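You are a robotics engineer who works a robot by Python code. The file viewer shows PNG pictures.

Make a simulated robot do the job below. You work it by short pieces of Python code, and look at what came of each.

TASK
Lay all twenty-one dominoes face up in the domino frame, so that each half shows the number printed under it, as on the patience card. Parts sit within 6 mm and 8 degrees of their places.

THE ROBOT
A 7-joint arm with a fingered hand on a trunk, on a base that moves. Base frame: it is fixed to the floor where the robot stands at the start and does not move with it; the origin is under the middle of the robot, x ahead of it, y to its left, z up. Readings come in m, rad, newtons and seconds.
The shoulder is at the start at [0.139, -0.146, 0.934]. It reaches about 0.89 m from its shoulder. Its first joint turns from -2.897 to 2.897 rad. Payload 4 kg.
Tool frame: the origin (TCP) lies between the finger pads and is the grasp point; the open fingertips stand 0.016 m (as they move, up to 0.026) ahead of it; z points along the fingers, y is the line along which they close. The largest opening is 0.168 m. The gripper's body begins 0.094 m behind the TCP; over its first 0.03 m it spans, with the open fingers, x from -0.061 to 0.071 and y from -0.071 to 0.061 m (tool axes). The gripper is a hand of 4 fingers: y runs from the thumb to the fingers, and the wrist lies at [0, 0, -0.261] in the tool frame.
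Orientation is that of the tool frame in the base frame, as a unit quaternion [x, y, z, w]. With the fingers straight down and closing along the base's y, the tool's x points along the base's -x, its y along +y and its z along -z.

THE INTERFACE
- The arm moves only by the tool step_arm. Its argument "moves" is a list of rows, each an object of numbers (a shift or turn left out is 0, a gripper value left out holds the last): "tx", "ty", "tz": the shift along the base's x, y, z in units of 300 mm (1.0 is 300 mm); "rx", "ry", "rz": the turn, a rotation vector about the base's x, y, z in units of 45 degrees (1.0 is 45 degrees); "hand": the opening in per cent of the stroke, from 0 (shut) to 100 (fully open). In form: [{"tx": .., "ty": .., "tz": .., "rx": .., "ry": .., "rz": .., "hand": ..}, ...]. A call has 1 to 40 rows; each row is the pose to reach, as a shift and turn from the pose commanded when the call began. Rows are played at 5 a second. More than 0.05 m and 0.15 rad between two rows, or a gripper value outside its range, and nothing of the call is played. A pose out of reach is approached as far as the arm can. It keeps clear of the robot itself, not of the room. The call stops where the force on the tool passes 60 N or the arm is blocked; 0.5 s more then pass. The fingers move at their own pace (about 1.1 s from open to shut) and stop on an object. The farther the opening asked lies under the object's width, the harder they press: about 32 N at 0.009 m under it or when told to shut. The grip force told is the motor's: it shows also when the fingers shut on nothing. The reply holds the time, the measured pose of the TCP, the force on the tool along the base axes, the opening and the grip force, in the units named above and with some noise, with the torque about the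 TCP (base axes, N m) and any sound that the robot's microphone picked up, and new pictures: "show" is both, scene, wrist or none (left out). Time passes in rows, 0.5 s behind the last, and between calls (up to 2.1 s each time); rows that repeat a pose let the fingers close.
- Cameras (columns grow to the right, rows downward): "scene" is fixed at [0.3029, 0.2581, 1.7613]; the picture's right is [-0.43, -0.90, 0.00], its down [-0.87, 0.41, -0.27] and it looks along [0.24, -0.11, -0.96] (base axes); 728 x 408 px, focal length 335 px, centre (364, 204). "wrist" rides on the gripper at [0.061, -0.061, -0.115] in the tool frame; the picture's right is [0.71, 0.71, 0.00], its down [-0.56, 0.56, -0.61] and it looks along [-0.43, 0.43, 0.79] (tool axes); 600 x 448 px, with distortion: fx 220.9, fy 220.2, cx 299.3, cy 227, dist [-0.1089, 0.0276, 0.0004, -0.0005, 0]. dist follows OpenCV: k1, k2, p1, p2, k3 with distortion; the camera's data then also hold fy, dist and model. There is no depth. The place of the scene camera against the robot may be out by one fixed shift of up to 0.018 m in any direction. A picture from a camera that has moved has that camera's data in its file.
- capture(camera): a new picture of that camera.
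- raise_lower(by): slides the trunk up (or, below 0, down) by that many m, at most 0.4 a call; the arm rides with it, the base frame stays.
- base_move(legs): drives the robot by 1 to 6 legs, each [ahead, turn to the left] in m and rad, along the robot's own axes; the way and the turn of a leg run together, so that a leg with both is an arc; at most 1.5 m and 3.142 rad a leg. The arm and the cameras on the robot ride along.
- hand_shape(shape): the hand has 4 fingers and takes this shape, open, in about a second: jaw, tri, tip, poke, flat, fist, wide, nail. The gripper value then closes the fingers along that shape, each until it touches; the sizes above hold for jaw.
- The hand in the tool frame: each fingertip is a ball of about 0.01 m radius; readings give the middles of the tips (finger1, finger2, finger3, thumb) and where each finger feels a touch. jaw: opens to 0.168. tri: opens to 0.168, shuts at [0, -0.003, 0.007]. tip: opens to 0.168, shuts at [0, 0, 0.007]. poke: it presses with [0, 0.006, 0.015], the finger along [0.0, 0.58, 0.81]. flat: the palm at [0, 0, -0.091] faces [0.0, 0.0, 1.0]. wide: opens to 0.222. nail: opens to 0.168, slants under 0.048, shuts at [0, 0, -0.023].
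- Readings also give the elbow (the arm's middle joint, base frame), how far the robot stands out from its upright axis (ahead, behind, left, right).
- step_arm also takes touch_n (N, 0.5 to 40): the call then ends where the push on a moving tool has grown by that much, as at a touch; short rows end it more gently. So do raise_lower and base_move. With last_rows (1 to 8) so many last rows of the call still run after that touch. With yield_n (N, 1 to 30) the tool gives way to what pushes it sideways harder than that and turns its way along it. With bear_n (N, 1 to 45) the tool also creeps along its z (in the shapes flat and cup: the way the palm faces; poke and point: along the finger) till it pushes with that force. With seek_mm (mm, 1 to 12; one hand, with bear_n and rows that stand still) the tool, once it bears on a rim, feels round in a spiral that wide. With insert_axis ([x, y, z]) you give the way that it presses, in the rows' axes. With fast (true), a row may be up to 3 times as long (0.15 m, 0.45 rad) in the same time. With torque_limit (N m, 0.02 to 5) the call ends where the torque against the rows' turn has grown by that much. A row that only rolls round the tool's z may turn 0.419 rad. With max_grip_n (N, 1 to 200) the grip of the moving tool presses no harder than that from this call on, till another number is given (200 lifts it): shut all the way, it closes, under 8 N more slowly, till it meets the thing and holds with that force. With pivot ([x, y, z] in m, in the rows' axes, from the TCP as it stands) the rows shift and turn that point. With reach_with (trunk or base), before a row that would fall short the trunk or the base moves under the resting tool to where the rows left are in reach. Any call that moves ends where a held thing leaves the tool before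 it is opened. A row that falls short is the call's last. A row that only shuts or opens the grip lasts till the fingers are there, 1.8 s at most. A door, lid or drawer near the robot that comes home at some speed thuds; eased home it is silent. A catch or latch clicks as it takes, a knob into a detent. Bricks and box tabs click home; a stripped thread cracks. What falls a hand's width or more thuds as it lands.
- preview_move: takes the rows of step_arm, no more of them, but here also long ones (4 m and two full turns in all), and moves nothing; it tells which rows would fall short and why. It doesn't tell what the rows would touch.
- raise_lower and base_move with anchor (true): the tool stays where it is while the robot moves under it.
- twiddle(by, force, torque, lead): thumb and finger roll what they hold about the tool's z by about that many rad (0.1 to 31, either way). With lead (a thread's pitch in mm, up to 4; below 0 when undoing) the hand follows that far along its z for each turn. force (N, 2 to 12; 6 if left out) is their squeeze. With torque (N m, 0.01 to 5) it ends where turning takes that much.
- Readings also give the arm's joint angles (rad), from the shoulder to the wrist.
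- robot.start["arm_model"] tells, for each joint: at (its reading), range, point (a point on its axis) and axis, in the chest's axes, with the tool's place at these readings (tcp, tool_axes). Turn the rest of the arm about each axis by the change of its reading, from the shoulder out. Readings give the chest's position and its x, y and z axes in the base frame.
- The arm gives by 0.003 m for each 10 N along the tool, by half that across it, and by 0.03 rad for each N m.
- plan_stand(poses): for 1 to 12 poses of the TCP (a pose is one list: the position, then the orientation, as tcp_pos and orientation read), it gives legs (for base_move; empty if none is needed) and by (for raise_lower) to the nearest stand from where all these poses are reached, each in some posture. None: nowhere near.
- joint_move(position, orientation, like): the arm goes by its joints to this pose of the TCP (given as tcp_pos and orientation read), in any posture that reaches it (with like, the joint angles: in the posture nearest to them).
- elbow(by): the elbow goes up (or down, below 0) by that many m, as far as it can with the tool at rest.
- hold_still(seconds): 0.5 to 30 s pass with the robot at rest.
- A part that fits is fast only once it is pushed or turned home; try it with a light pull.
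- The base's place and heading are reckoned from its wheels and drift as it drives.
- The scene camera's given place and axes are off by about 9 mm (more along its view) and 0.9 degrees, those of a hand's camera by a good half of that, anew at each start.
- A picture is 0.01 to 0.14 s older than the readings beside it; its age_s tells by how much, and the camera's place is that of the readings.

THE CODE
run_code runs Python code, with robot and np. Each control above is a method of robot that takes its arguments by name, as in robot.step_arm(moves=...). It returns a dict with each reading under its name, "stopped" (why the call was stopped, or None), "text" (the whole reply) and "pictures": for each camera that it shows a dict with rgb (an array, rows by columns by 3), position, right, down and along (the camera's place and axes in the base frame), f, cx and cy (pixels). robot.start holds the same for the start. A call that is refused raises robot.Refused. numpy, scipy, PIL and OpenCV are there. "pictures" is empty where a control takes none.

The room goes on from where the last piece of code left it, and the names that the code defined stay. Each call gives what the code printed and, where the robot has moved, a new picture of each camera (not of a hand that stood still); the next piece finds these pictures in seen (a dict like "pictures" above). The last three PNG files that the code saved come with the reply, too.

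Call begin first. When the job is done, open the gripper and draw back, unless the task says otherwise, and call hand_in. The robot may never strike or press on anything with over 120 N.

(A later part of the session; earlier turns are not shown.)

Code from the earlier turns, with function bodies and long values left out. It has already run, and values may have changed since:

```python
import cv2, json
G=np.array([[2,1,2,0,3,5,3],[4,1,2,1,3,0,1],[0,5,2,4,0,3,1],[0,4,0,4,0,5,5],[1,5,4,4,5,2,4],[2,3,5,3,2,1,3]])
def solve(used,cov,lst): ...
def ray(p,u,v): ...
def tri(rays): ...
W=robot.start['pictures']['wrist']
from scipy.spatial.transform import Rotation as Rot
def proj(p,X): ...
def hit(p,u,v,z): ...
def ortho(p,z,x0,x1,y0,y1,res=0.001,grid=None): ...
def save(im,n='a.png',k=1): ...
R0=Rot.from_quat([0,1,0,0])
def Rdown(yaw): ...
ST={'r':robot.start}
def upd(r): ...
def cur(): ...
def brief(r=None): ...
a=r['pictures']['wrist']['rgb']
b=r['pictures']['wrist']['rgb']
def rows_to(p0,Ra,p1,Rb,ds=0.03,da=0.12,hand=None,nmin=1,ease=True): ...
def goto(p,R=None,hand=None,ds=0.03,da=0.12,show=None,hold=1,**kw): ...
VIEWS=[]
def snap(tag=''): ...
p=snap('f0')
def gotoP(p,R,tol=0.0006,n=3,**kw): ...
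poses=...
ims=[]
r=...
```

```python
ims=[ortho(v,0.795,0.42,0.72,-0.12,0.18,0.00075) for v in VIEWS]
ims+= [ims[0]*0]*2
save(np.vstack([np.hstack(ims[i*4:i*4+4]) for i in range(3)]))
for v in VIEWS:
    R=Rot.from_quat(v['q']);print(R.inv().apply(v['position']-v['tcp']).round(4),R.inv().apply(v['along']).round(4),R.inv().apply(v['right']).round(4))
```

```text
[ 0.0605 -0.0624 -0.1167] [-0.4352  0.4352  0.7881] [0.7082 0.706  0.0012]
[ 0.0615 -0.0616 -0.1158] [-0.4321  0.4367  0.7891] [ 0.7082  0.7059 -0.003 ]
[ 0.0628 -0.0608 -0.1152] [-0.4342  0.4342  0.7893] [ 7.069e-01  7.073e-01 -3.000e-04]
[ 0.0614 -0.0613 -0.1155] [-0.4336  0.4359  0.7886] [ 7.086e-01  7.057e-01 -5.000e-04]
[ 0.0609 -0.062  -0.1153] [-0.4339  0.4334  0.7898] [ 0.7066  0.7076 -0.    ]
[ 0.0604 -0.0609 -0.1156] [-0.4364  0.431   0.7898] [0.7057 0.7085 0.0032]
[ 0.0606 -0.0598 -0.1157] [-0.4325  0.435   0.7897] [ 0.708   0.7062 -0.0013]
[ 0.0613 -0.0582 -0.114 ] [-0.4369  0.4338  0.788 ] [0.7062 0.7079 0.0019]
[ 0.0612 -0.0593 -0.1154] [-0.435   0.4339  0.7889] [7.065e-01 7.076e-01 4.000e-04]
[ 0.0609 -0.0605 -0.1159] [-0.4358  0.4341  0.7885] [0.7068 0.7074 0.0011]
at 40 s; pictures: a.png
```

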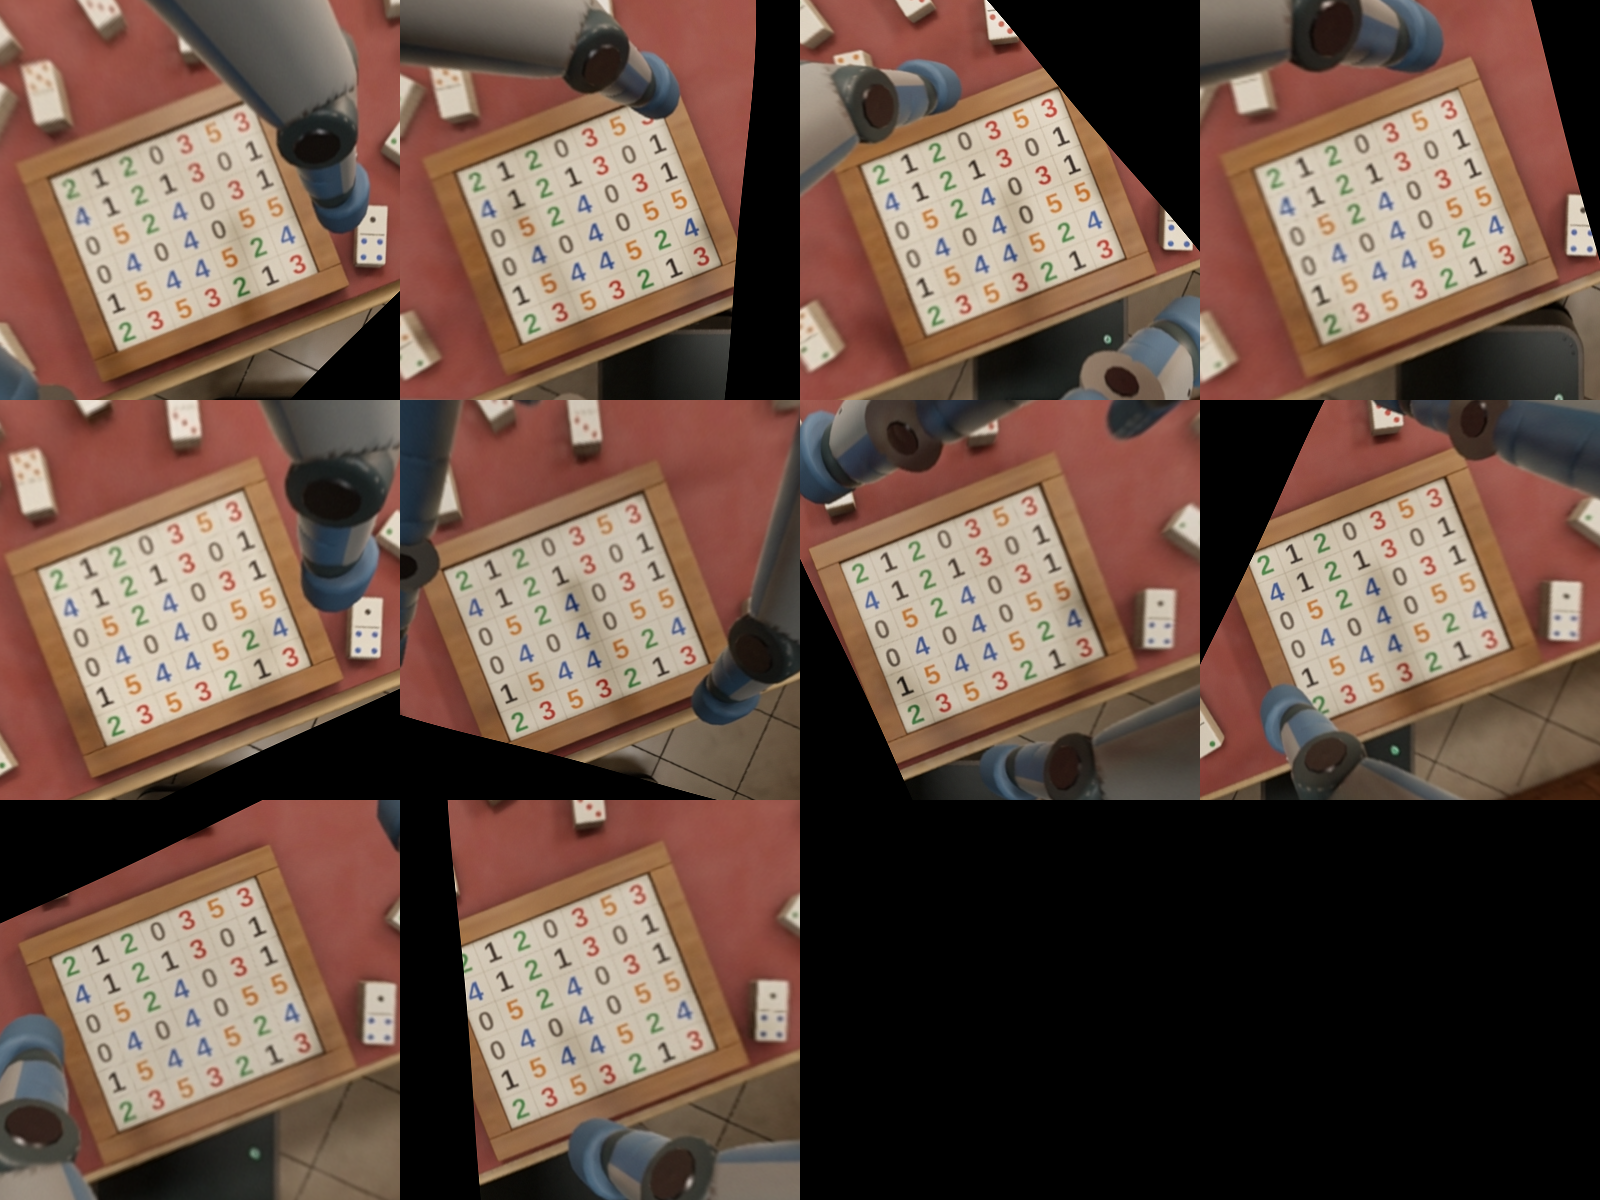

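```python
from scipy.optimize import least_squares
from scipy import ndimage as ndi
res=0.0004;x0,x1,y0,y1=0.42,0.72,-0.12,0.18
# approximate cell centres (corner digits) in each 0.75mm ortho: (r0c0,r0c6,r5c0,r5c6)
cor=[[(70,188),(242,121),(126,331),(299,263)],[(76,181),(247,115),(132,323),(302,256)],[(80,174),(249,108),(135,316),(304,249)],[(74,179),(249,109),(132,324),(306,255)],
[(58,179),(235,111),(115,325),(291,257)],[(63,180),(234,113),(118,322),(289,255)],[(60,172),(229,106),(116,314),(284,247)],[(65,164),(234,98),(121,306),(290,239)],[(70,165),(245,97),(127,311),(302,243)],[(63,163),(238,95),(120,308),(295,240)]]
OBS=[];vis=[]
for vi,v in enumerate(VIEWS[:10]):
    H=cv2.getPerspectiveTransform(np.float32([[0,0],[6,0],[0,5],[6,5]]),np.float32(cor[vi]))
    n=48
    a,b=np.meshgrid((np.arange(7*n)+.5)/n-.5,(np.arange(6*n)+.5)/n-.5)
    def toW(a,b):
        P=np.stack([a,b,np.ones_like(a)],-1)@H.T;P=P[...,:2]/P[...,2:]
        return np.stack([x1-P[...,1]*0.00075,y1-P[...,0]*0.00075,np.full(P.shape[:-1],0.795)],-1)
    uv=proj(v,toW(a,b)).astype(np.float32)
    im=cv2.remap(v['rgb'],uv[...,0],uv[...,1],cv2.INTER_CUBIC);im2=im.copy()
    for r in range(6):
        for c in range(7):
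            pt=im[r*n+3:(r+1)*n-3,c*n+6:(c+1)*n-6].astype(float).min(-1)
            bd=np.concatenate([pt[0],pt[-1],pt[:,0],pt[:,-1]]);bg=np.percentile(bd,70)
            if bg<100 or np.percentile(bd,3)<bg*0.72: continue
            w=np.clip(bg*0.85-pt,0,None)
            if w.sum()<100: continue
            cy,cx=ndi.center_of_mass(w);cy+=r*n+3;cx+=c*n+6
            u=proj(v,toW(np.array((cx+.5)/n-.5),np.array((cy+.5)/n-.5)))
            OBS.append((vi,r,c,u[0],u[1]));cv2.circle(im2,(int(cx),int(cy)),3,(255,0,255),-1)
    vis.append(im2)
OBS=np.array(OBS);print(len(OBS))
vis+=[vis[0]*0]*2
save(np.vstack([np.hstack(vis[i*4:i*4+4]) for i in range(3)]))
def camfix(v,he,mode='cam',dv=None):
    # he: 3 shift (cam axes), 3 rot
    if mode=='cam':
        M=np.stack([v['right'],v['down'],v['along']],1);M=Rot.from_matrix(M).as_matrix();o=np.array(v['position'])
    else:
        R=Rot.from_quat(v['q']);M=R.as_matrix()@MC;o=v['tcp']+R.apply([0.061,-0.061,-0.1155])
    o=o+M@he[:3];M=M@Rot.from_rotvec(he[3:6]).as_matrix()
    if dv is not None:
        o=o+dv[:3];M=Rot.from_rotvec(dv[3:]).as_matrix()@M
    w=dict(v);w.update(position=o,right=M[:,0],down=M[:,1],along=M[:,2])
    if len(he)>6: w['f']=v['f']*(1+he[6]);w['fy']=v['fy']*(1+he[6])
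    return w
MC=Rot.from_matrix(np.array([[0.7071,0.7071,0],[-0.5581,0.5581,-0.614],[-0.4343,0.4343,0.7892]]).T).as_matrix()
def gridpts(g,r,c,off=None):
    th=g[3];ex=np.array([np.cos(th),np.sin(th),0]);ey=np.array([-np.sin(th),np.cos(th),0])
    a=(2.5-r)*g[4];b=(3-c)*g[4]
    if off is not None:
        o=off[G[r.astype(int),c.astype(int)]];a=a+o[:,0];b=b+o[:,1]
    return g[:3]+np.multiply.outer(a,ex)+np.multiply.outer(b,ey)
def resid(x,mode,free=False):
    he=x[:6];g=x[6:11];off=x[11:23].reshape(6,2);out=[]
    for vi in range(10):
        o=OBS[OBS[:,0]==vi]
        dv=x[23+vi*6:29+vi*6] if free else None
        out.append((proj(camfix(VIEWS[vi],he,mode,dv),gridpts(g,o[:,1],o[:,2],off))-o[:,3:]).ravel())
    out.append(off.mean(0)*1e5)
    if free: out.append((x[23:].reshape(-1,6)/[.001,.001,.001,.003,.003,.003]*0.2).ravel())
    return np.concatenate(out)
FIT={}
for mode in('cam','tcp'):
  for free in(False,True):
    x=np.r_[np.zeros(6),0.56,0.045,0.795,0.37,0.023,np.zeros(12),np.zeros(60 if free else 0)]
    s_=least_squares(resid,x,args=(mode,free),loss='soft_l1',f_scale=0.5,x_scale=0.001)
    FIT[mode,free]=s_.x
    print(mode,free,'rms',np.sqrt(np.mean(s_.fun**2)).round(3),'he',s_.x[:6].round(4),'g',s_.x[6:11].round(5))
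    if free: print((s_.x[23:].reshape(-1,6)*1000).round(1))
print(s_.x[11:23].round(4))
```

```text
411
cam False rms 0.414 he [-0.0066  0.0224 -0.0285  0.0123  0.003  -0.0023] g [0.56214 0.04427 0.80563 0.3769  0.02572]
cam True rms 0.15 he [-0.0054  0.0363 -0.0518  0.0038 -0.001  -0.0055] g [0.56213 0.04452 0.82932 0.37783 0.02617]
[[-0.2 -0.  -0.2 -0.2  2.6 -0.7]
 [ 0.1 -0.5 -0.1  1.4  0.3 -0.3]
 [-0.1  0.7  0.3  2.3  0.5 -0.1]
 [ 0.4 -0.5 -0.   0.8  0.9 -1.8]
 [-0.   0.2 -0.3 -0.6  0.6  1.7]
 [ 0.2  0.6  0.2 -0.5  0.9  0.9]
 [ 0.  -0.2  0.2 -1.4  2.6 -0.8]
 [-0.4  0.4  0.3 -0.6 -0.4  0.6]
 [ 0.2 -0.4  0.1 -0.3 -1.6  0.5]
 [-0.  -0.5 -0.5  0.1 -0.7  0.1]]
tcp False rms 0.358 he [-0.004   0.0315 -0.0461  0.0044 -0.008   0.0022] g [0.56236 0.04566 0.81987 0.36727 0.02636]
tcp True rms 0.15 he [-0.0037 -0.0032 -0.0017  0.0034 -0.0103  0.0058] g [0.56211 0.04579 0.76423 0.36308 0.0263 ]
[[-0.  -0.2  0.9  0.1  1.   0.7]
 [ 0.2 -0.4  0.   1.7  2.2  1. ]
 [ 0.1  0.6 -0.1  1.7  0.4 -0.5]
 [ 0.2 -0.2  0.1  1.4  1.5 -0. ]
 [-0.2  0.  -0.3 -0.9  1.6  1. ]
 [ 0.2  0.5  0.1 -2.2  2.4 -1. ]
 [ 0.3  0.4  0.3  0.2  1.8  0.3]
 [ 0.  -0.5 -1.3 -1.3  0.4 -0.5]
 [-0.2 -0.3  0.2 -0.3 -1.1 -0.4]
 [-0.5  0.   0.   0.1  0.2 -0.4]]
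[ 0.0003  0.0004 -0.0006  0.0002 -0.0003  0.0003  0.0001 -0.0005  0.0001
 -0.0008  0.0004  0.0004]
at 40 s; pictures: a.png
```

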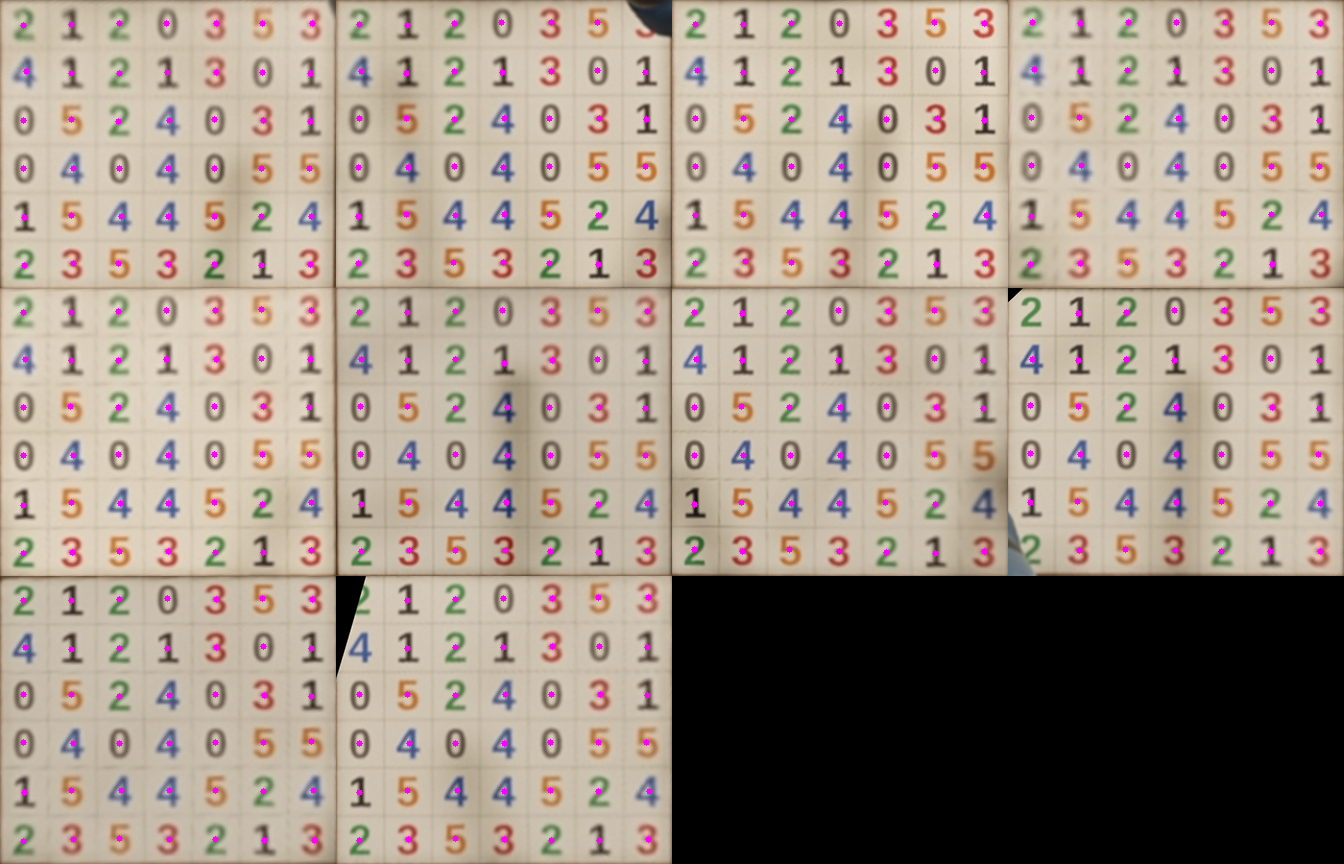

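```python
def Rt(yaw,rx=0,ry=0): return Rot.from_rotvec(np.radians([rx,ry,0]))*Rdown(yaw)
poses=[([0.55,0.13,0.88],Rt(-110)),([0.47,0.10,0.90],Rt(-70)),([0.47,0.02,0.90],Rt(-25)),([0.55,0.04,0.92],Rt(-25,0,22)),([0.52,0.04,0.92],Rt(-25,0,-18)),([0.53,0.02,0.92],Rt(-25,20,0)),([0.53,0.06,0.92],Rt(-25,-20,0)),([0.51,-0.06,0.89],Rt(30)),([0.58,-0.07,0.88],Rt(60)),([0.55,0.04,0.84],Rt(20)),([0.55,0.04,0.84],Rt(-25))]
ims=[]
for p_,R in poses:
    r=goto(np.array(p_),R);
    r=upd(robot.hold_still(seconds=0.5));brief()
    ims.append(snap('f')['rgb'])
ims.append(ims[0]*0)
save(np.vstack([np.hstack(ims[i*3:i*3+3]) for i in range(4)]),k=0.8)
```

```text
t42 [0.5501 0.1298 0.88  ] rpy [ 1.0e-01 -1.0e-01 -1.1e+02] F [-1.0, 0.2, 0.4] gap 0.1676 grip 0.1 stop None
t44 [0.4696 0.1017 0.8988] rpy [  0.3   0.  -70.2] F [-0.2, 0.2, -0.7] gap 0.1676 grip 0.1 stop None
t46 [0.4705 0.0184 0.8996] rpy [ -0.1   0.1 -24.7] F [-0.5, -0.2, 0.6] gap 0.1676 grip 0.0 stop None
t48 [0.5493 0.0403 0.9212] rpy [ -9.8  19.7 -26.6] F [0.6, 0.5, -0.5] gap 0.1676 grip 0.0 stop None
t51 [0.5212 0.0379 0.9198] rpy [  7.9 -16.2 -26. ] F [0.3, -0.4, 0.2] gap 0.1676 grip 0.0 stop None
t52 [0.5298 0.0222 0.9207] rpy [ 18.1   8.2 -23.8] F [-0.5, 0.3, 0.3] gap 0.1676 grip 0.1 stop None
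t55 [0.5289 0.0609 0.9192] rpy [-18.2  -8.  -23.9] F [0.1, -0.2, -0.8] gap 0.1676 grip 0.1 stop None
t57 [ 0.5121 -0.0612  0.891 ] rpy [-0.1 -0.3 30.1] F [0.0, 0.3, -0.1] gap 0.1676 grip 0.0 stop None
t59 [ 0.5783 -0.0698  0.8805] rpy [ 0.   0.3 59.8] F [-0.1, 1.2, -0.4] gap 0.1676 grip 0.0 stop None
t62 [0.5506 0.0392 0.8386] rpy [ 0.2 -0.4 20.3] F [-0.1, 0.1, -0.3] gap 0.1676 grip 0.1 stop None
t64 [0.5495 0.0414 0.8408] rpy [ -0.    0.1 -25.1] F [0.4, 0.2, 0.0] gap 0.1676 grip 0.1 stop None
at 64 s; pictures: scene, wrist, a.png
```

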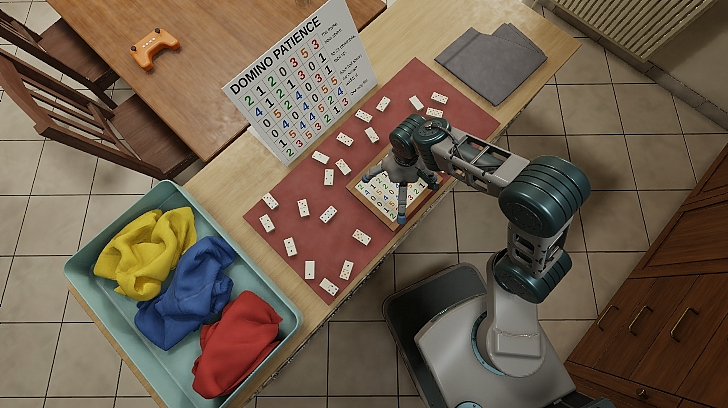

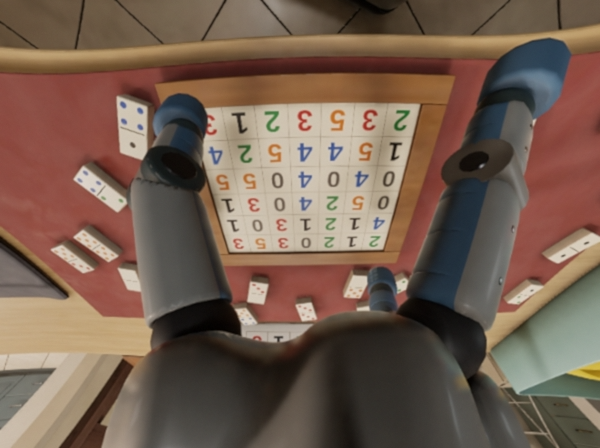

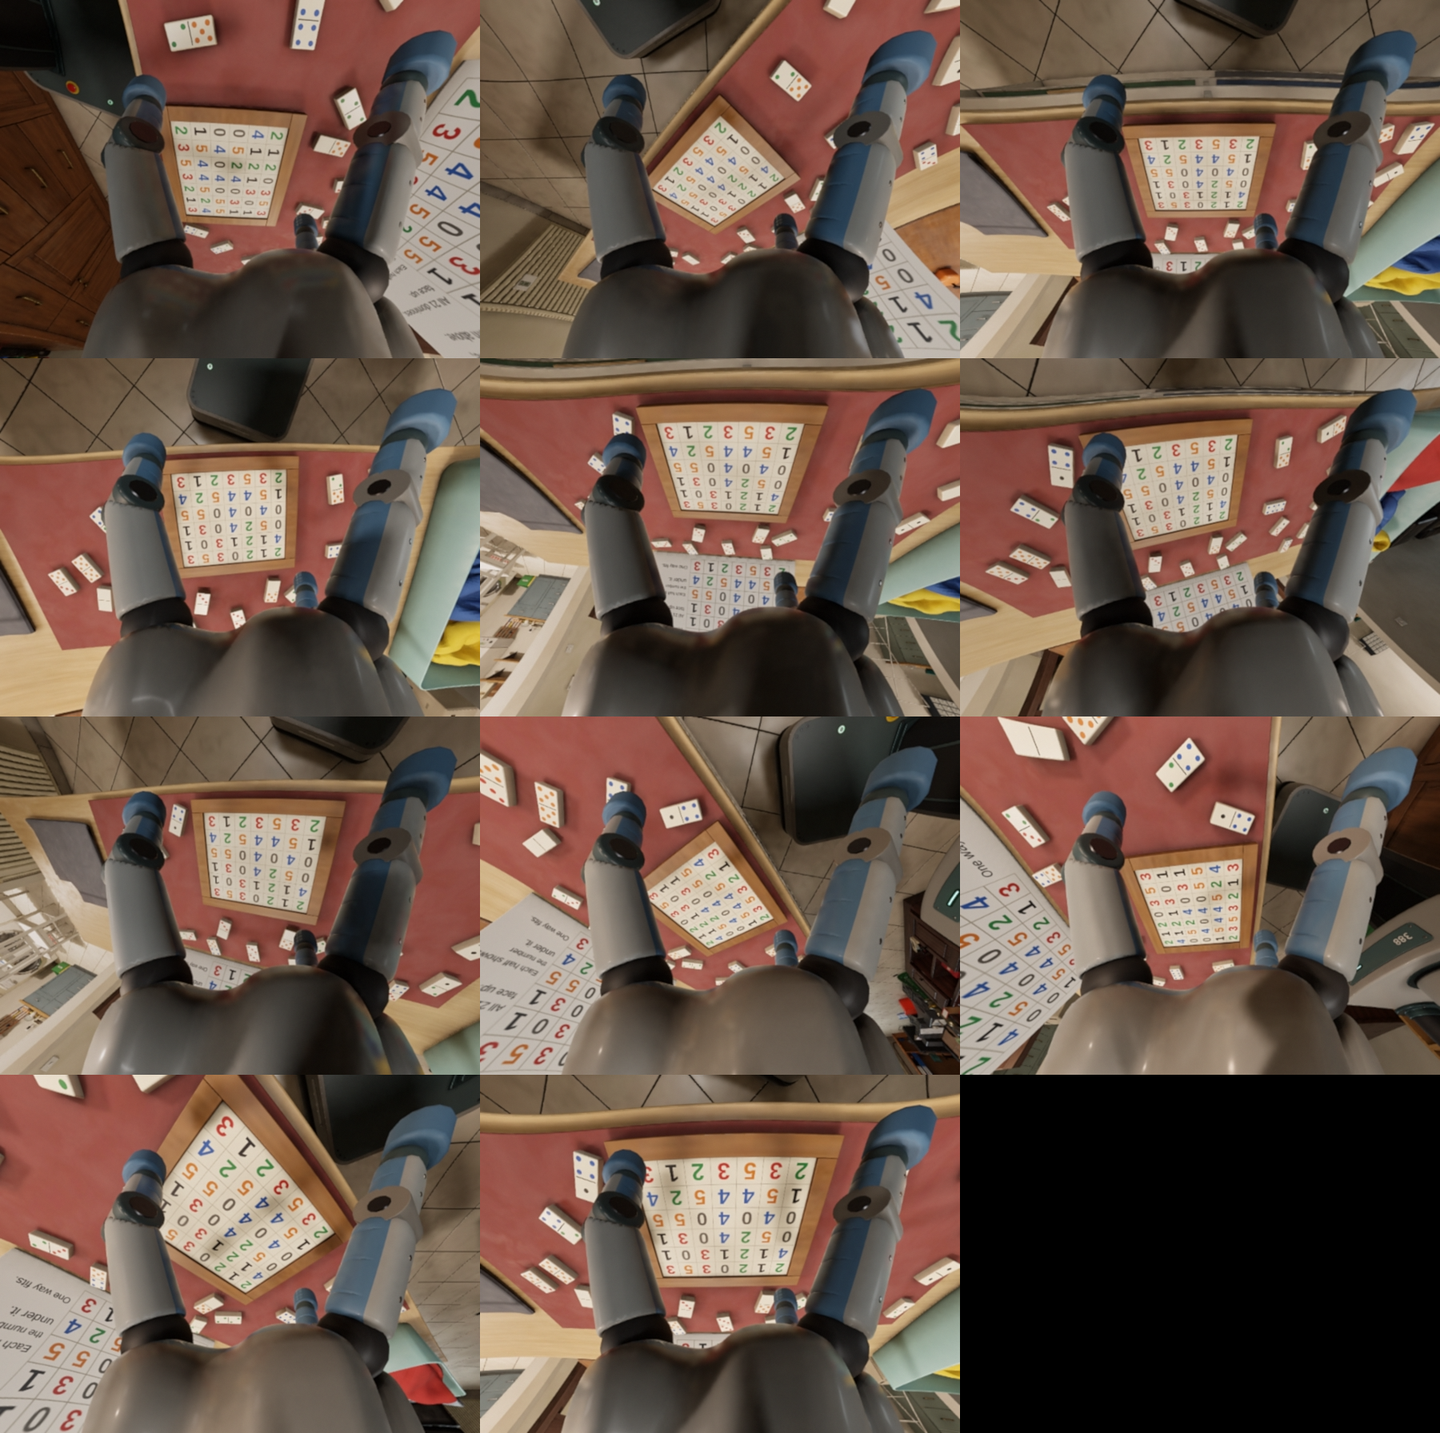

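```python
xf=FIT['tcp',True];HE=xf[:6];GP=xf[6:11]
def digit_obs(v,w,GP,n=48):
    a,b=np.meshgrid((np.arange(7*n)+.5)/n-.5,(np.arange(6*n)+.5)/n-.5)
    uv=proj(w,gridpts(GP,b,a)).astype(np.float32)
    im=cv2.remap(v['rgb'],uv[...,0],uv[...,1],cv2.INTER_CUBIC);im2=im.copy();O=[]
    for r in range(6):
        for c in range(7):
            pt=im[r*n+3:(r+1)*n-3,c*n+6:(c+1)*n-6].astype(float).min(-1)
            bd=np.concatenate([pt[0],pt[-1],pt[:,0],pt[:,-1]]);bg=np.percentile(bd,70)
            if bg<100 or np.percentile(bd,3)<bg*0.75: continue
            ww=np.clip(bg*0.85-pt,0,None)
            if ww.sum()<100: continue
            cy,cx=ndi.center_of_mass(ww);cy+=r*n+3;cx+=c*n+6
            u=proj(w,gridpts(GP,np.array((cy+.5)/n-.5),np.array((cx+.5)/n-.5)))
            O.append((r,c,u[0],u[1]));cv2.circle(im2,(int(cx),int(cy)),3,(255,0,255),-1)
    return O,im2
NV=len(VIEWS)
def resid(x,mode,free=False):
    he=x[:6];g=x[6:11];off=x[11:23].reshape(6,2);out=[]
    for vi in range(NV):
        o=OBS[OBS[:,0]==vi]
        dv=x[23+vi*6:29+vi*6] if free else None
        out.append((proj(camfix(VIEWS[vi],he,mode,dv),gridpts(g,o[:,1],o[:,2],off))-o[:,3:]).ravel())
    out.append(off.mean(0)*1e5)
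    if free: out.append((x[23:].reshape(-1,6)/[.001,.001,.001,.003,.003,.003]*0.2).ravel())
    return np.concatenate(out)
DV=np.zeros((NV,6))
for it in range(2):
    OBS=[];vis=[]
    for vi,v in enumerate(VIEWS):
        O,im=digit_obs(v,camfix(v,HE,'tcp',DV[vi]),GP);vis.append(im);OBS+=[(vi,)+o for o in O]
    OBS=np.array(OBS);print(len(OBS))
    for mode in(('cam','tcp') if it else ('tcp',)):
      for free in(False,True):
        x=np.r_[HE,GP,np.zeros(12),np.zeros(NV*6 if free else 0)]
        s_=least_squares(resid,x,args=(mode,free),loss='soft_l1',f_scale=0.5,x_scale=0.001)
        FIT[mode,free]=s_.x
        print(mode,free,'rms',np.sqrt(np.mean(s_.fun**2)).round(3),'he',s_.x[:6].round(4),'g',s_.x[6:11].round(5))
        if free: print((s_.x[23:].reshape(-1,6)*1000).std(0).round(2))
    xf=FIT['tcp',True];HE=xf[:6];GP=xf[6:11];DV=xf[23:].reshape(-1,6)
vis+=[vis[0]*0]*3
save(np.vstack([np.hstack(vis[i*6:i*6+6]) for i in range(4)]),k=0.7)
```

```text
800
tcp False rms 0.484 he [-0.0046  0.0007 -0.0062  0.0029 -0.0052  0.002 ] g [0.56214 0.04561 0.77137 0.36868 0.02619]
tcp True rms 0.154 he [-0.0042  0.001  -0.0067  0.0027 -0.0056  0.    ] g [0.56189 0.04566 0.77183 0.37052 0.02622]
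[0.46 0.53 0.63 1.55 1.29 0.98]
855
cam False rms 0.495 he [-0.0056  0.0019 -0.0077  0.0034 -0.0017 -0.0007] g [0.56225 0.0445  0.77361 0.37274 0.02617]
cam True rms 0.161 he [-0.0049  0.0017 -0.0078  0.0028 -0.0041 -0.0012] g [0.56209 0.04454 0.7734  0.37234 0.0262 ]
[0.48 0.45 0.53 1.15 1.28 0.78]
tcp False rms 0.513 he [-0.0047  0.0011 -0.0066  0.0028 -0.0046  0.0017] g [0.56212 0.04559 0.77213 0.36955 0.02617]
tcp True rms 0.161 he [-0.0042  0.0011 -0.0071  0.0025 -0.0056  0.0004] g [0.56191 0.04565 0.77219 0.37017 0.02623]
[0.41 0.52 0.64 1.52 1.31 1.06]
at 64 s; pictures: a.png
```

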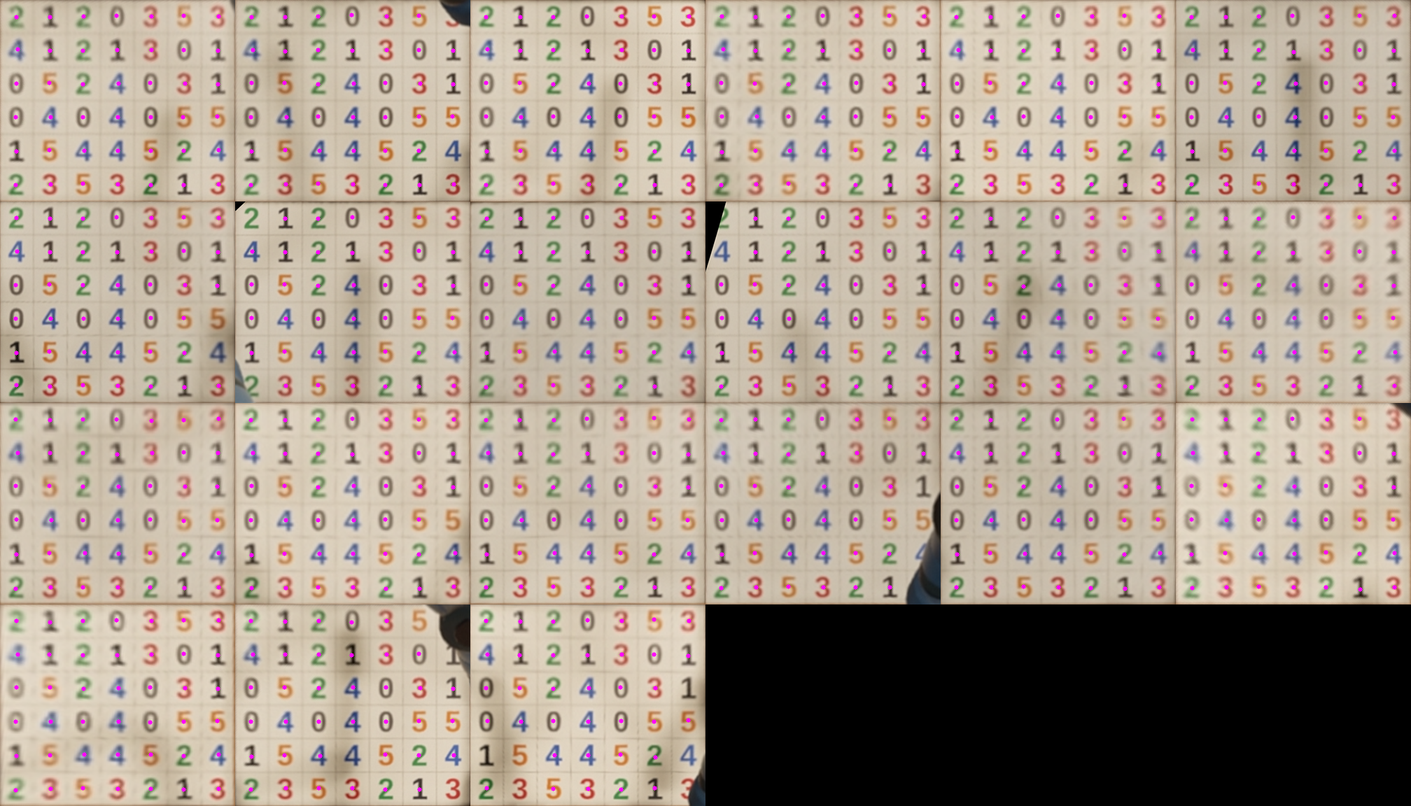

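```python
HEc=FIT['cam',True][:6];HEt=FIT['tcp',True][:6];GPc=FIT['cam',True][6:11]
def cam(v):
    a=camfix(v,HEt,'tcp');b=camfix(v,HEc,'cam',np.r_[GP[:3]-GPc[:3],0,0,0])
    Ma=Rot.from_matrix(np.stack([a['right'],a['down'],a['along']],1));Mb=Rot.from_matrix(np.stack([b['right'],b['down'],b['along']],1))
    M=(Rot.from_rotvec((Mb*Ma.inv()).as_rotvec()*0.5)*Ma).as_matrix()
    a.update(position=(a['position']+b['position'])/2,right=M[:,0],down=M[:,1],along=M[:,2]);return a
off=xf[11:23].reshape(6,2)
e=[]
for vi in range(NV):
    o=OBS[OBS[:,0]==vi];e.append((proj(cam(VIEWS[vi]),gridpts(GP,o[:,1],o[:,2],off))-o[:,3:]).ravel())
print(np.sqrt(np.mean(np.concatenate(e)**2)))
def orthoR(p,c,th,ha,hb,res):
    # up = direction th, left = th+90deg
    a=np.arange(ha-res/2,-ha,-res);b=np.arange(hb-res/2,-hb,-res)
    A,B=np.meshgrid(a,b,indexing='ij')
    ex=np.array([np.cos(th),np.sin(th),0]);ey=np.array([-np.sin(th),np.cos(th),0])
    uv=proj(p,np.asarray(c)+A[...,None]*ex+B[...,None]*ey).astype(np.float32)
    return cv2.remap(p['rgb'],uv[...,0],uv[...,1],cv2.INTER_CUBIC)
CV=[camfix(VIEWS[i],HE,'tcp',DV[i]) for i in range(NV)]
ims=[]
for i in (20,6,2,8):
    im=orthoR(CV[i],GP[:3],GP[3],0.12,0.13,0.0003).copy()
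    for r in range(7):
        for c in range(8):
            cv2.circle(im,(int(round(0.13/0.0003+(c-3.5)*GP[4]/0.0003-.5)),int(round(0.12/0.0003+(r-3)*GP[4]/0.0003-.5))),2,(255,0,255),-1)
    ims.append(im)
save(np.vstack([np.hstack(ims[:2]),np.hstack(ims[2:])]))
ims=[orthoR(CV[i],[0.545,-0.135,0.777],0,0.04,0.04,0.0002) for i in (0,4,6,7,8,9,17,18)]
save(np.vstack([np.hstack(ims[:4]),np.hstack(ims[4:])]),'b.png')
```

```text
0.4095260454278708
at 64 s; pictures: a.png, b.png
```

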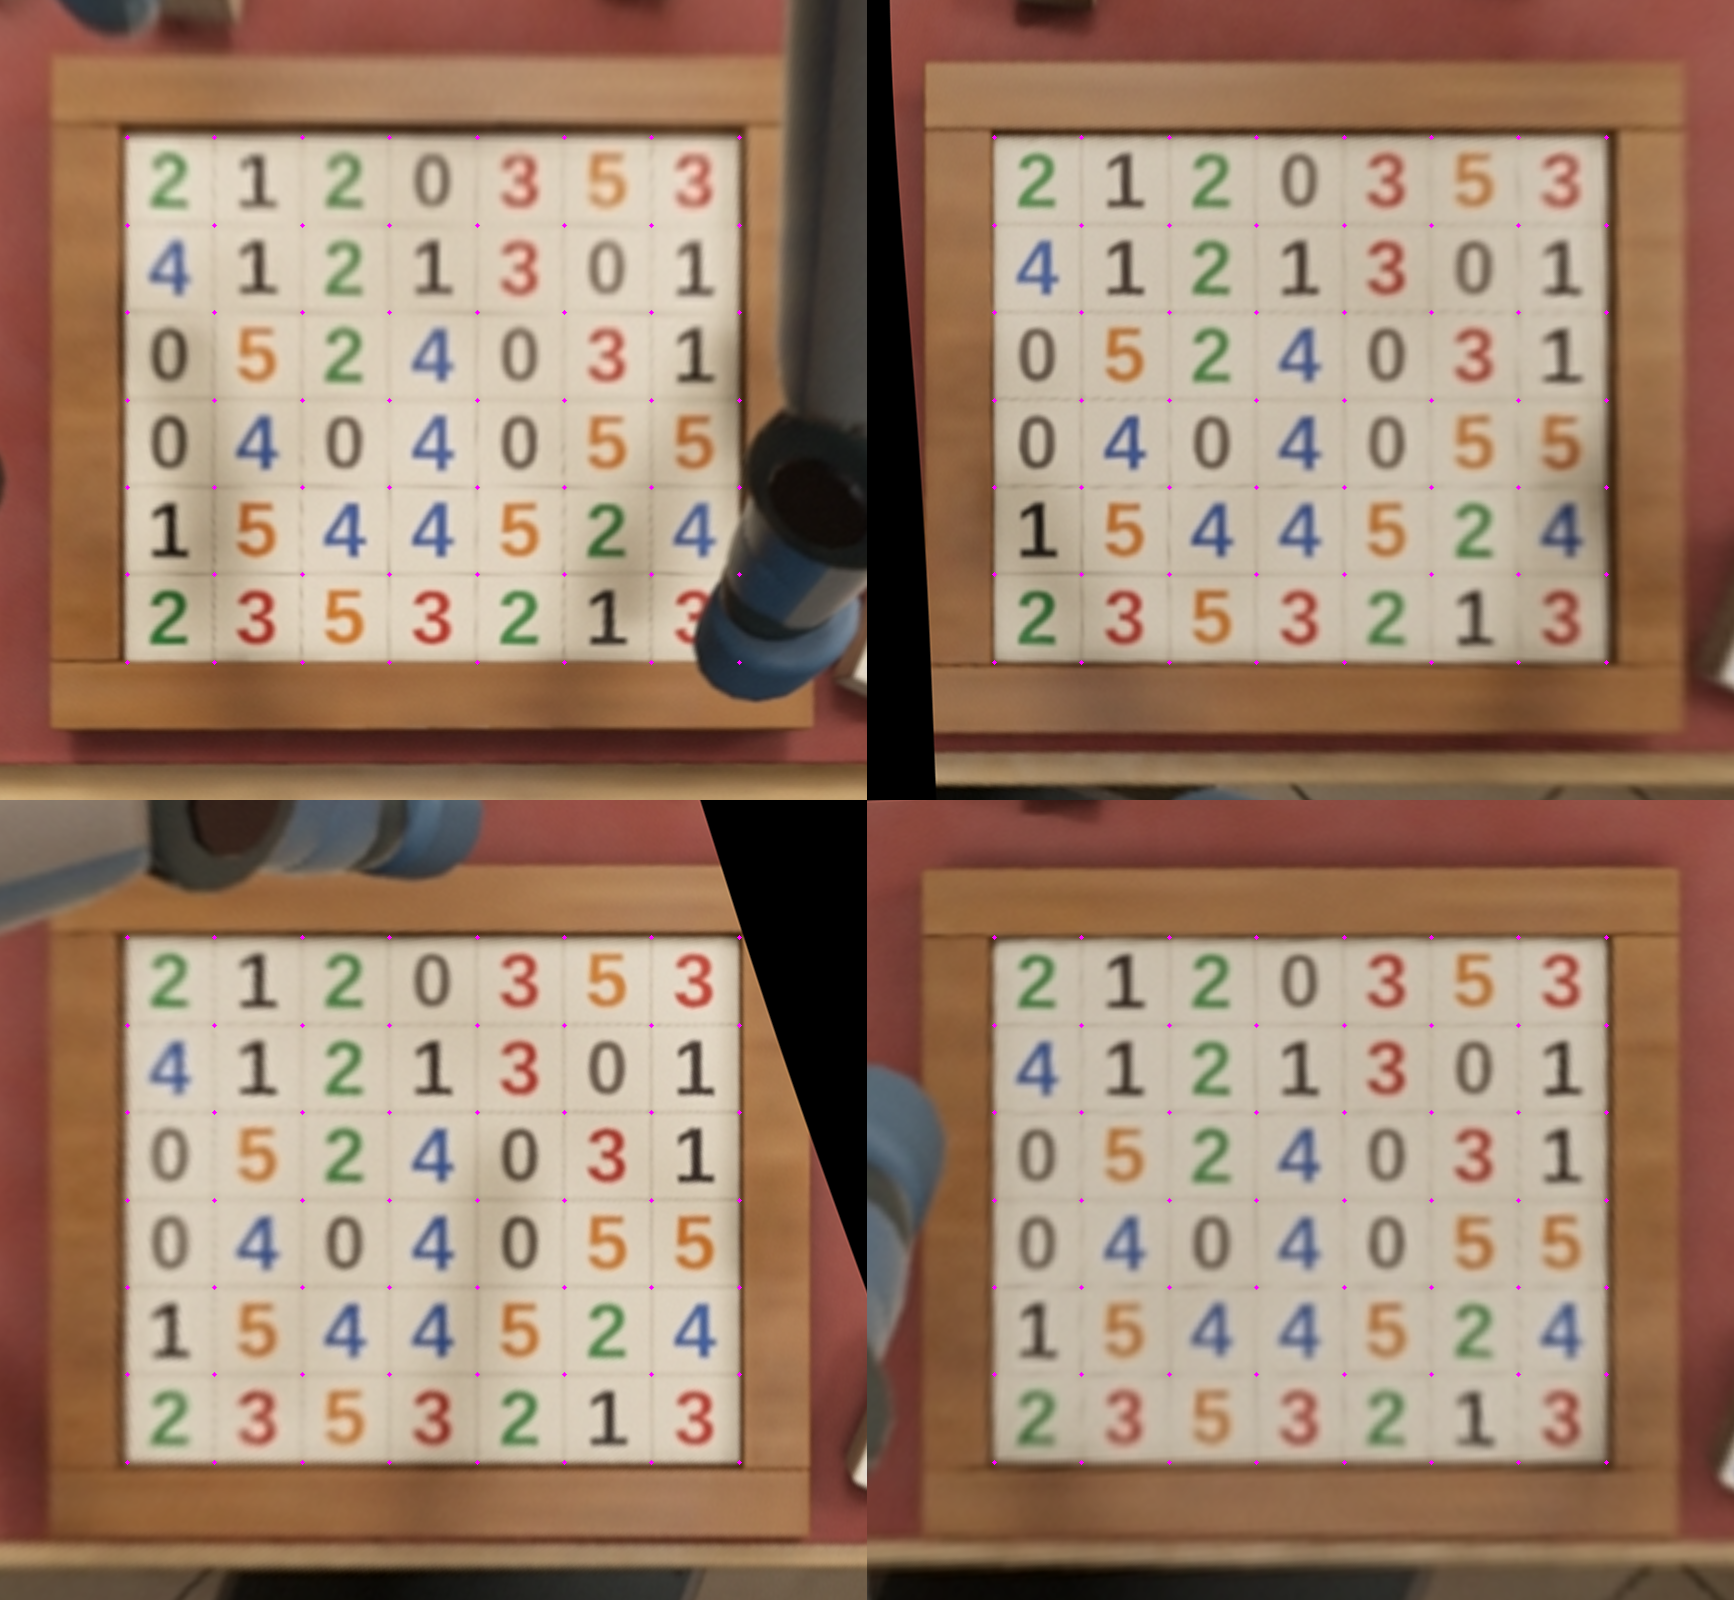

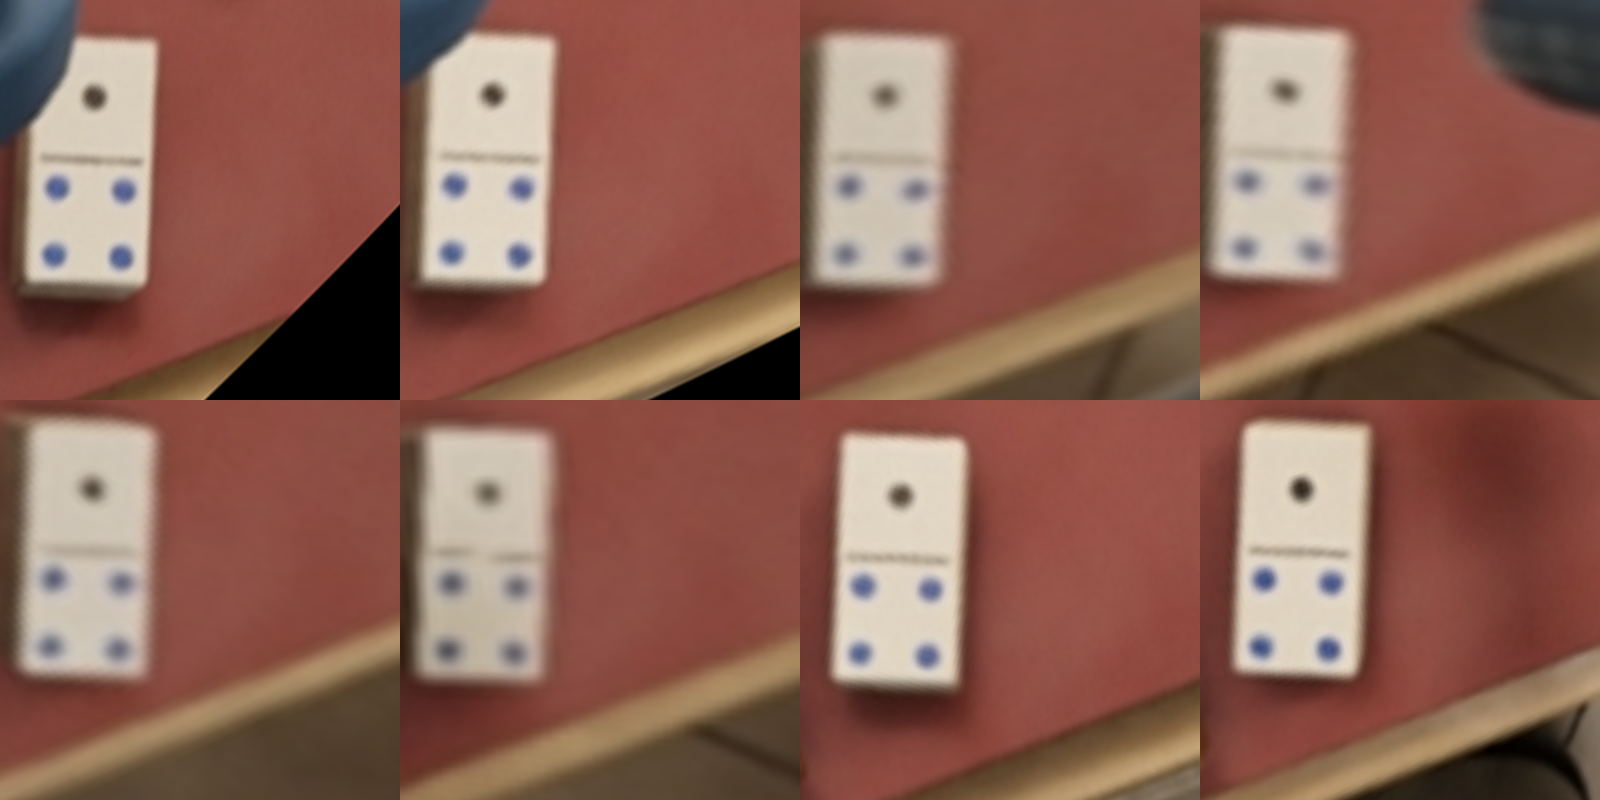

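```python
from scipy.special import erf
PIP={0:[],1:[(0,0)],2:[(1,1),(-1,-1)],3:[(1,1),(0,0),(-1,-1)],4:[(1,1),(1,-1),(-1,1),(-1,-1)],5:[(1,1),(1,-1),(-1,1),(-1,-1),(0,0)]}
Kw=np.array([[220.9,0,299.3],[0,220.2,227.0],[0,0,1]]);Dw=np.array(W['dist'])
uu,vv=np.meshgrid(np.arange(600.),np.arange(448.))
UND=cv2.undistortPointsIter(np.stack([uu,vv],-1).reshape(-1,1,2),Kw,Dw,None,None,(3,100,1e-10)).reshape(448,600,2)
def centroid_px(p,X,rad=0.0045):
    c=np.array(X);res=0.0002
    for it in range(3):
        im=orthoR(p,c,0,rad,rad,res).astype(float).min(-1)
        n=im.shape[0];yy,xx=np.mgrid[:n,:n];m=((yy-n/2+.5)**2+(xx-n/2+.5)**2)<(n/2)**2
        w=np.clip((im[m].max()+im[m].min())/2-im,0,None)*m
        cy,cx=ndi.center_of_mass(w);c=c+np.array([-(cy-n/2+.5)*res,-(cx-n/2+.5)*res,0])
    return proj(p,c)
pp=[(94,95),(55,186),(121,189),(52,253),(119,256)]
P3=[]
for u,v_ in pp:
    X=[0.545+0.04-v_*0.0002,-0.135+0.04-u*0.0002,0.777]
    x,e=tri([ray(CV[i],*centroid_px(CV[i],X)) for i in (0,4,6,7,8,9,17,18,20)]);P3.append(x);print(x.round(4),np.round(e,4))
P3=np.array(P3);print(np.linalg.norm(P3[1]-P3[2]),np.linalg.norm(P3[1]-P3[3]),np.linalg.norm(P3[0]-P3[1:].mean(0)))
```

```text
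[ 0.5665 -0.1148  0.7744] [0.0001 0.0002 0.0001 0.     0.0004 0.0003 0.0001 0.0001 0.0001]
[ 0.5482 -0.1068  0.7749] [0.0003 0.0001 0.0002 0.0001 0.0004 0.0001 0.0013 0.0007 0.0003]
[ 0.5474 -0.1208  0.776 ] [0.0006 0.0008 0.0006 0.0034 0.0008 0.0012 0.0003 0.0007 0.001 ]
[ 0.5342 -0.1052  0.7764] [0.0008 0.0004 0.0003 0.0009 0.0017 0.0006 0.0014 0.001  0.0005]
[ 0.5332 -0.1194  0.7781] [0.0005 0.0011 0.0017 0.0031 0.0044 0.0022 0.0012 0.0025 0.0014]
0.014021509179057236 0.01415917525315854 0.025917200952058645
at 64 s; pictures: none, as the robot has not moved
```

```python
SV=[]
poses=[([0.56,-0.10,0.87],-25),([0.60,-0.13,0.86],10),([0.69,-0.18,0.86],-25),([0.73,-0.16,0.86],-25),([0.70,-0.06,0.87],-25),([0.67,0.04,0.87],-25),([0.63,0.16,0.87],-25),([0.58,0.27,0.87],-25),([0.58,0.33,0.88],-25),([0.48,0.32,0.88],-25),([0.42,0.28,0.87],-25),([0.46,0.20,0.87],-25)]
r=goto([0.55,0.04,0.88],Rdown(-25))
ims=[]
for p_,y in poses:
    r=goto(np.array(p_),Rdown(y));
    r=upd(robot.hold_still(seconds=0.5));brief()
    v=snap('s');SV.append(cam(v));ims.append(v['rgb'])
save(np.vstack([np.hstack(ims[i*3:i*3+3]) for i in range(4)]),k=1)
```

```text
t67 [ 0.5594 -0.1005  0.8698] rpy [ -0.    0.1 -25.1] F [-0.2, -0.7, -0.3] gap 0.1676 grip 0.2 stop None
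t69 [ 0.5999 -0.1306  0.8592] rpy [ 0.   0.1 10.1] F [0.3, -0.3, 0.3] gap 0.1676 grip 0.0 stop None
t72 [ 0.6905 -0.1796  0.8607] rpy [ -0.1  -0.  -25. ] F [-0.1, -0.4, -0.1] gap 0.1676 grip 0.0 stop None
t73 [ 0.73   -0.1594  0.8601] rpy [ -0.1  -0.  -25. ] F [-0.5, 0.3, -0.2] gap 0.1676 grip 0.0 stop None
t75 [ 0.6987 -0.0596  0.8702] rpy [  0.3  -0.2 -25.2] F [-0.1, 0.9, 0.2] gap 0.1676 grip 0.1 stop None
t77 [0.6718 0.0382 0.8707] rpy [ -0.3   0.2 -25.1] F [-0.3, 0.7, -0.2] gap 0.1676 grip 0.1 stop None
t79 [0.6294 0.1612 0.87  ] rpy [  0.2  -0.1 -25.2] F [0.0, 0.3, 0.6] gap 0.1676 grip 0.1 stop None
t81 [0.5792 0.2691 0.8692] rpy [  0.2  -0.1 -24.6] F [-0.5, -0.2, -0.5] gap 0.1676 grip 0.1 stop None
t82 [0.5792 0.3316 0.88  ] rpy [ -0.1   0.1 -25.1] F [0.2, -0.7, -0.6] gap 0.1676 grip 0.0 stop None
t84 [0.4819 0.3186 0.8803] rpy [ -0.1   0.1 -25.1] F [0.0, -0.4, -0.2] gap 0.1676 grip 0.0 stop None
t86 [0.419  0.2819 0.8705] rpy [  0.   -0.2 -25.2] F [0.1, -0.6, 0.6] gap 0.1676 grip 0.1 stop None
t88 [0.4617 0.1994 0.8685] rpy [  0.1   0.  -24.7] F [-0.7, -0.4, 0.0] gap 0.1676 grip 0.0 stop None
at 88 s; pictures: scene, wrist, a.png
```

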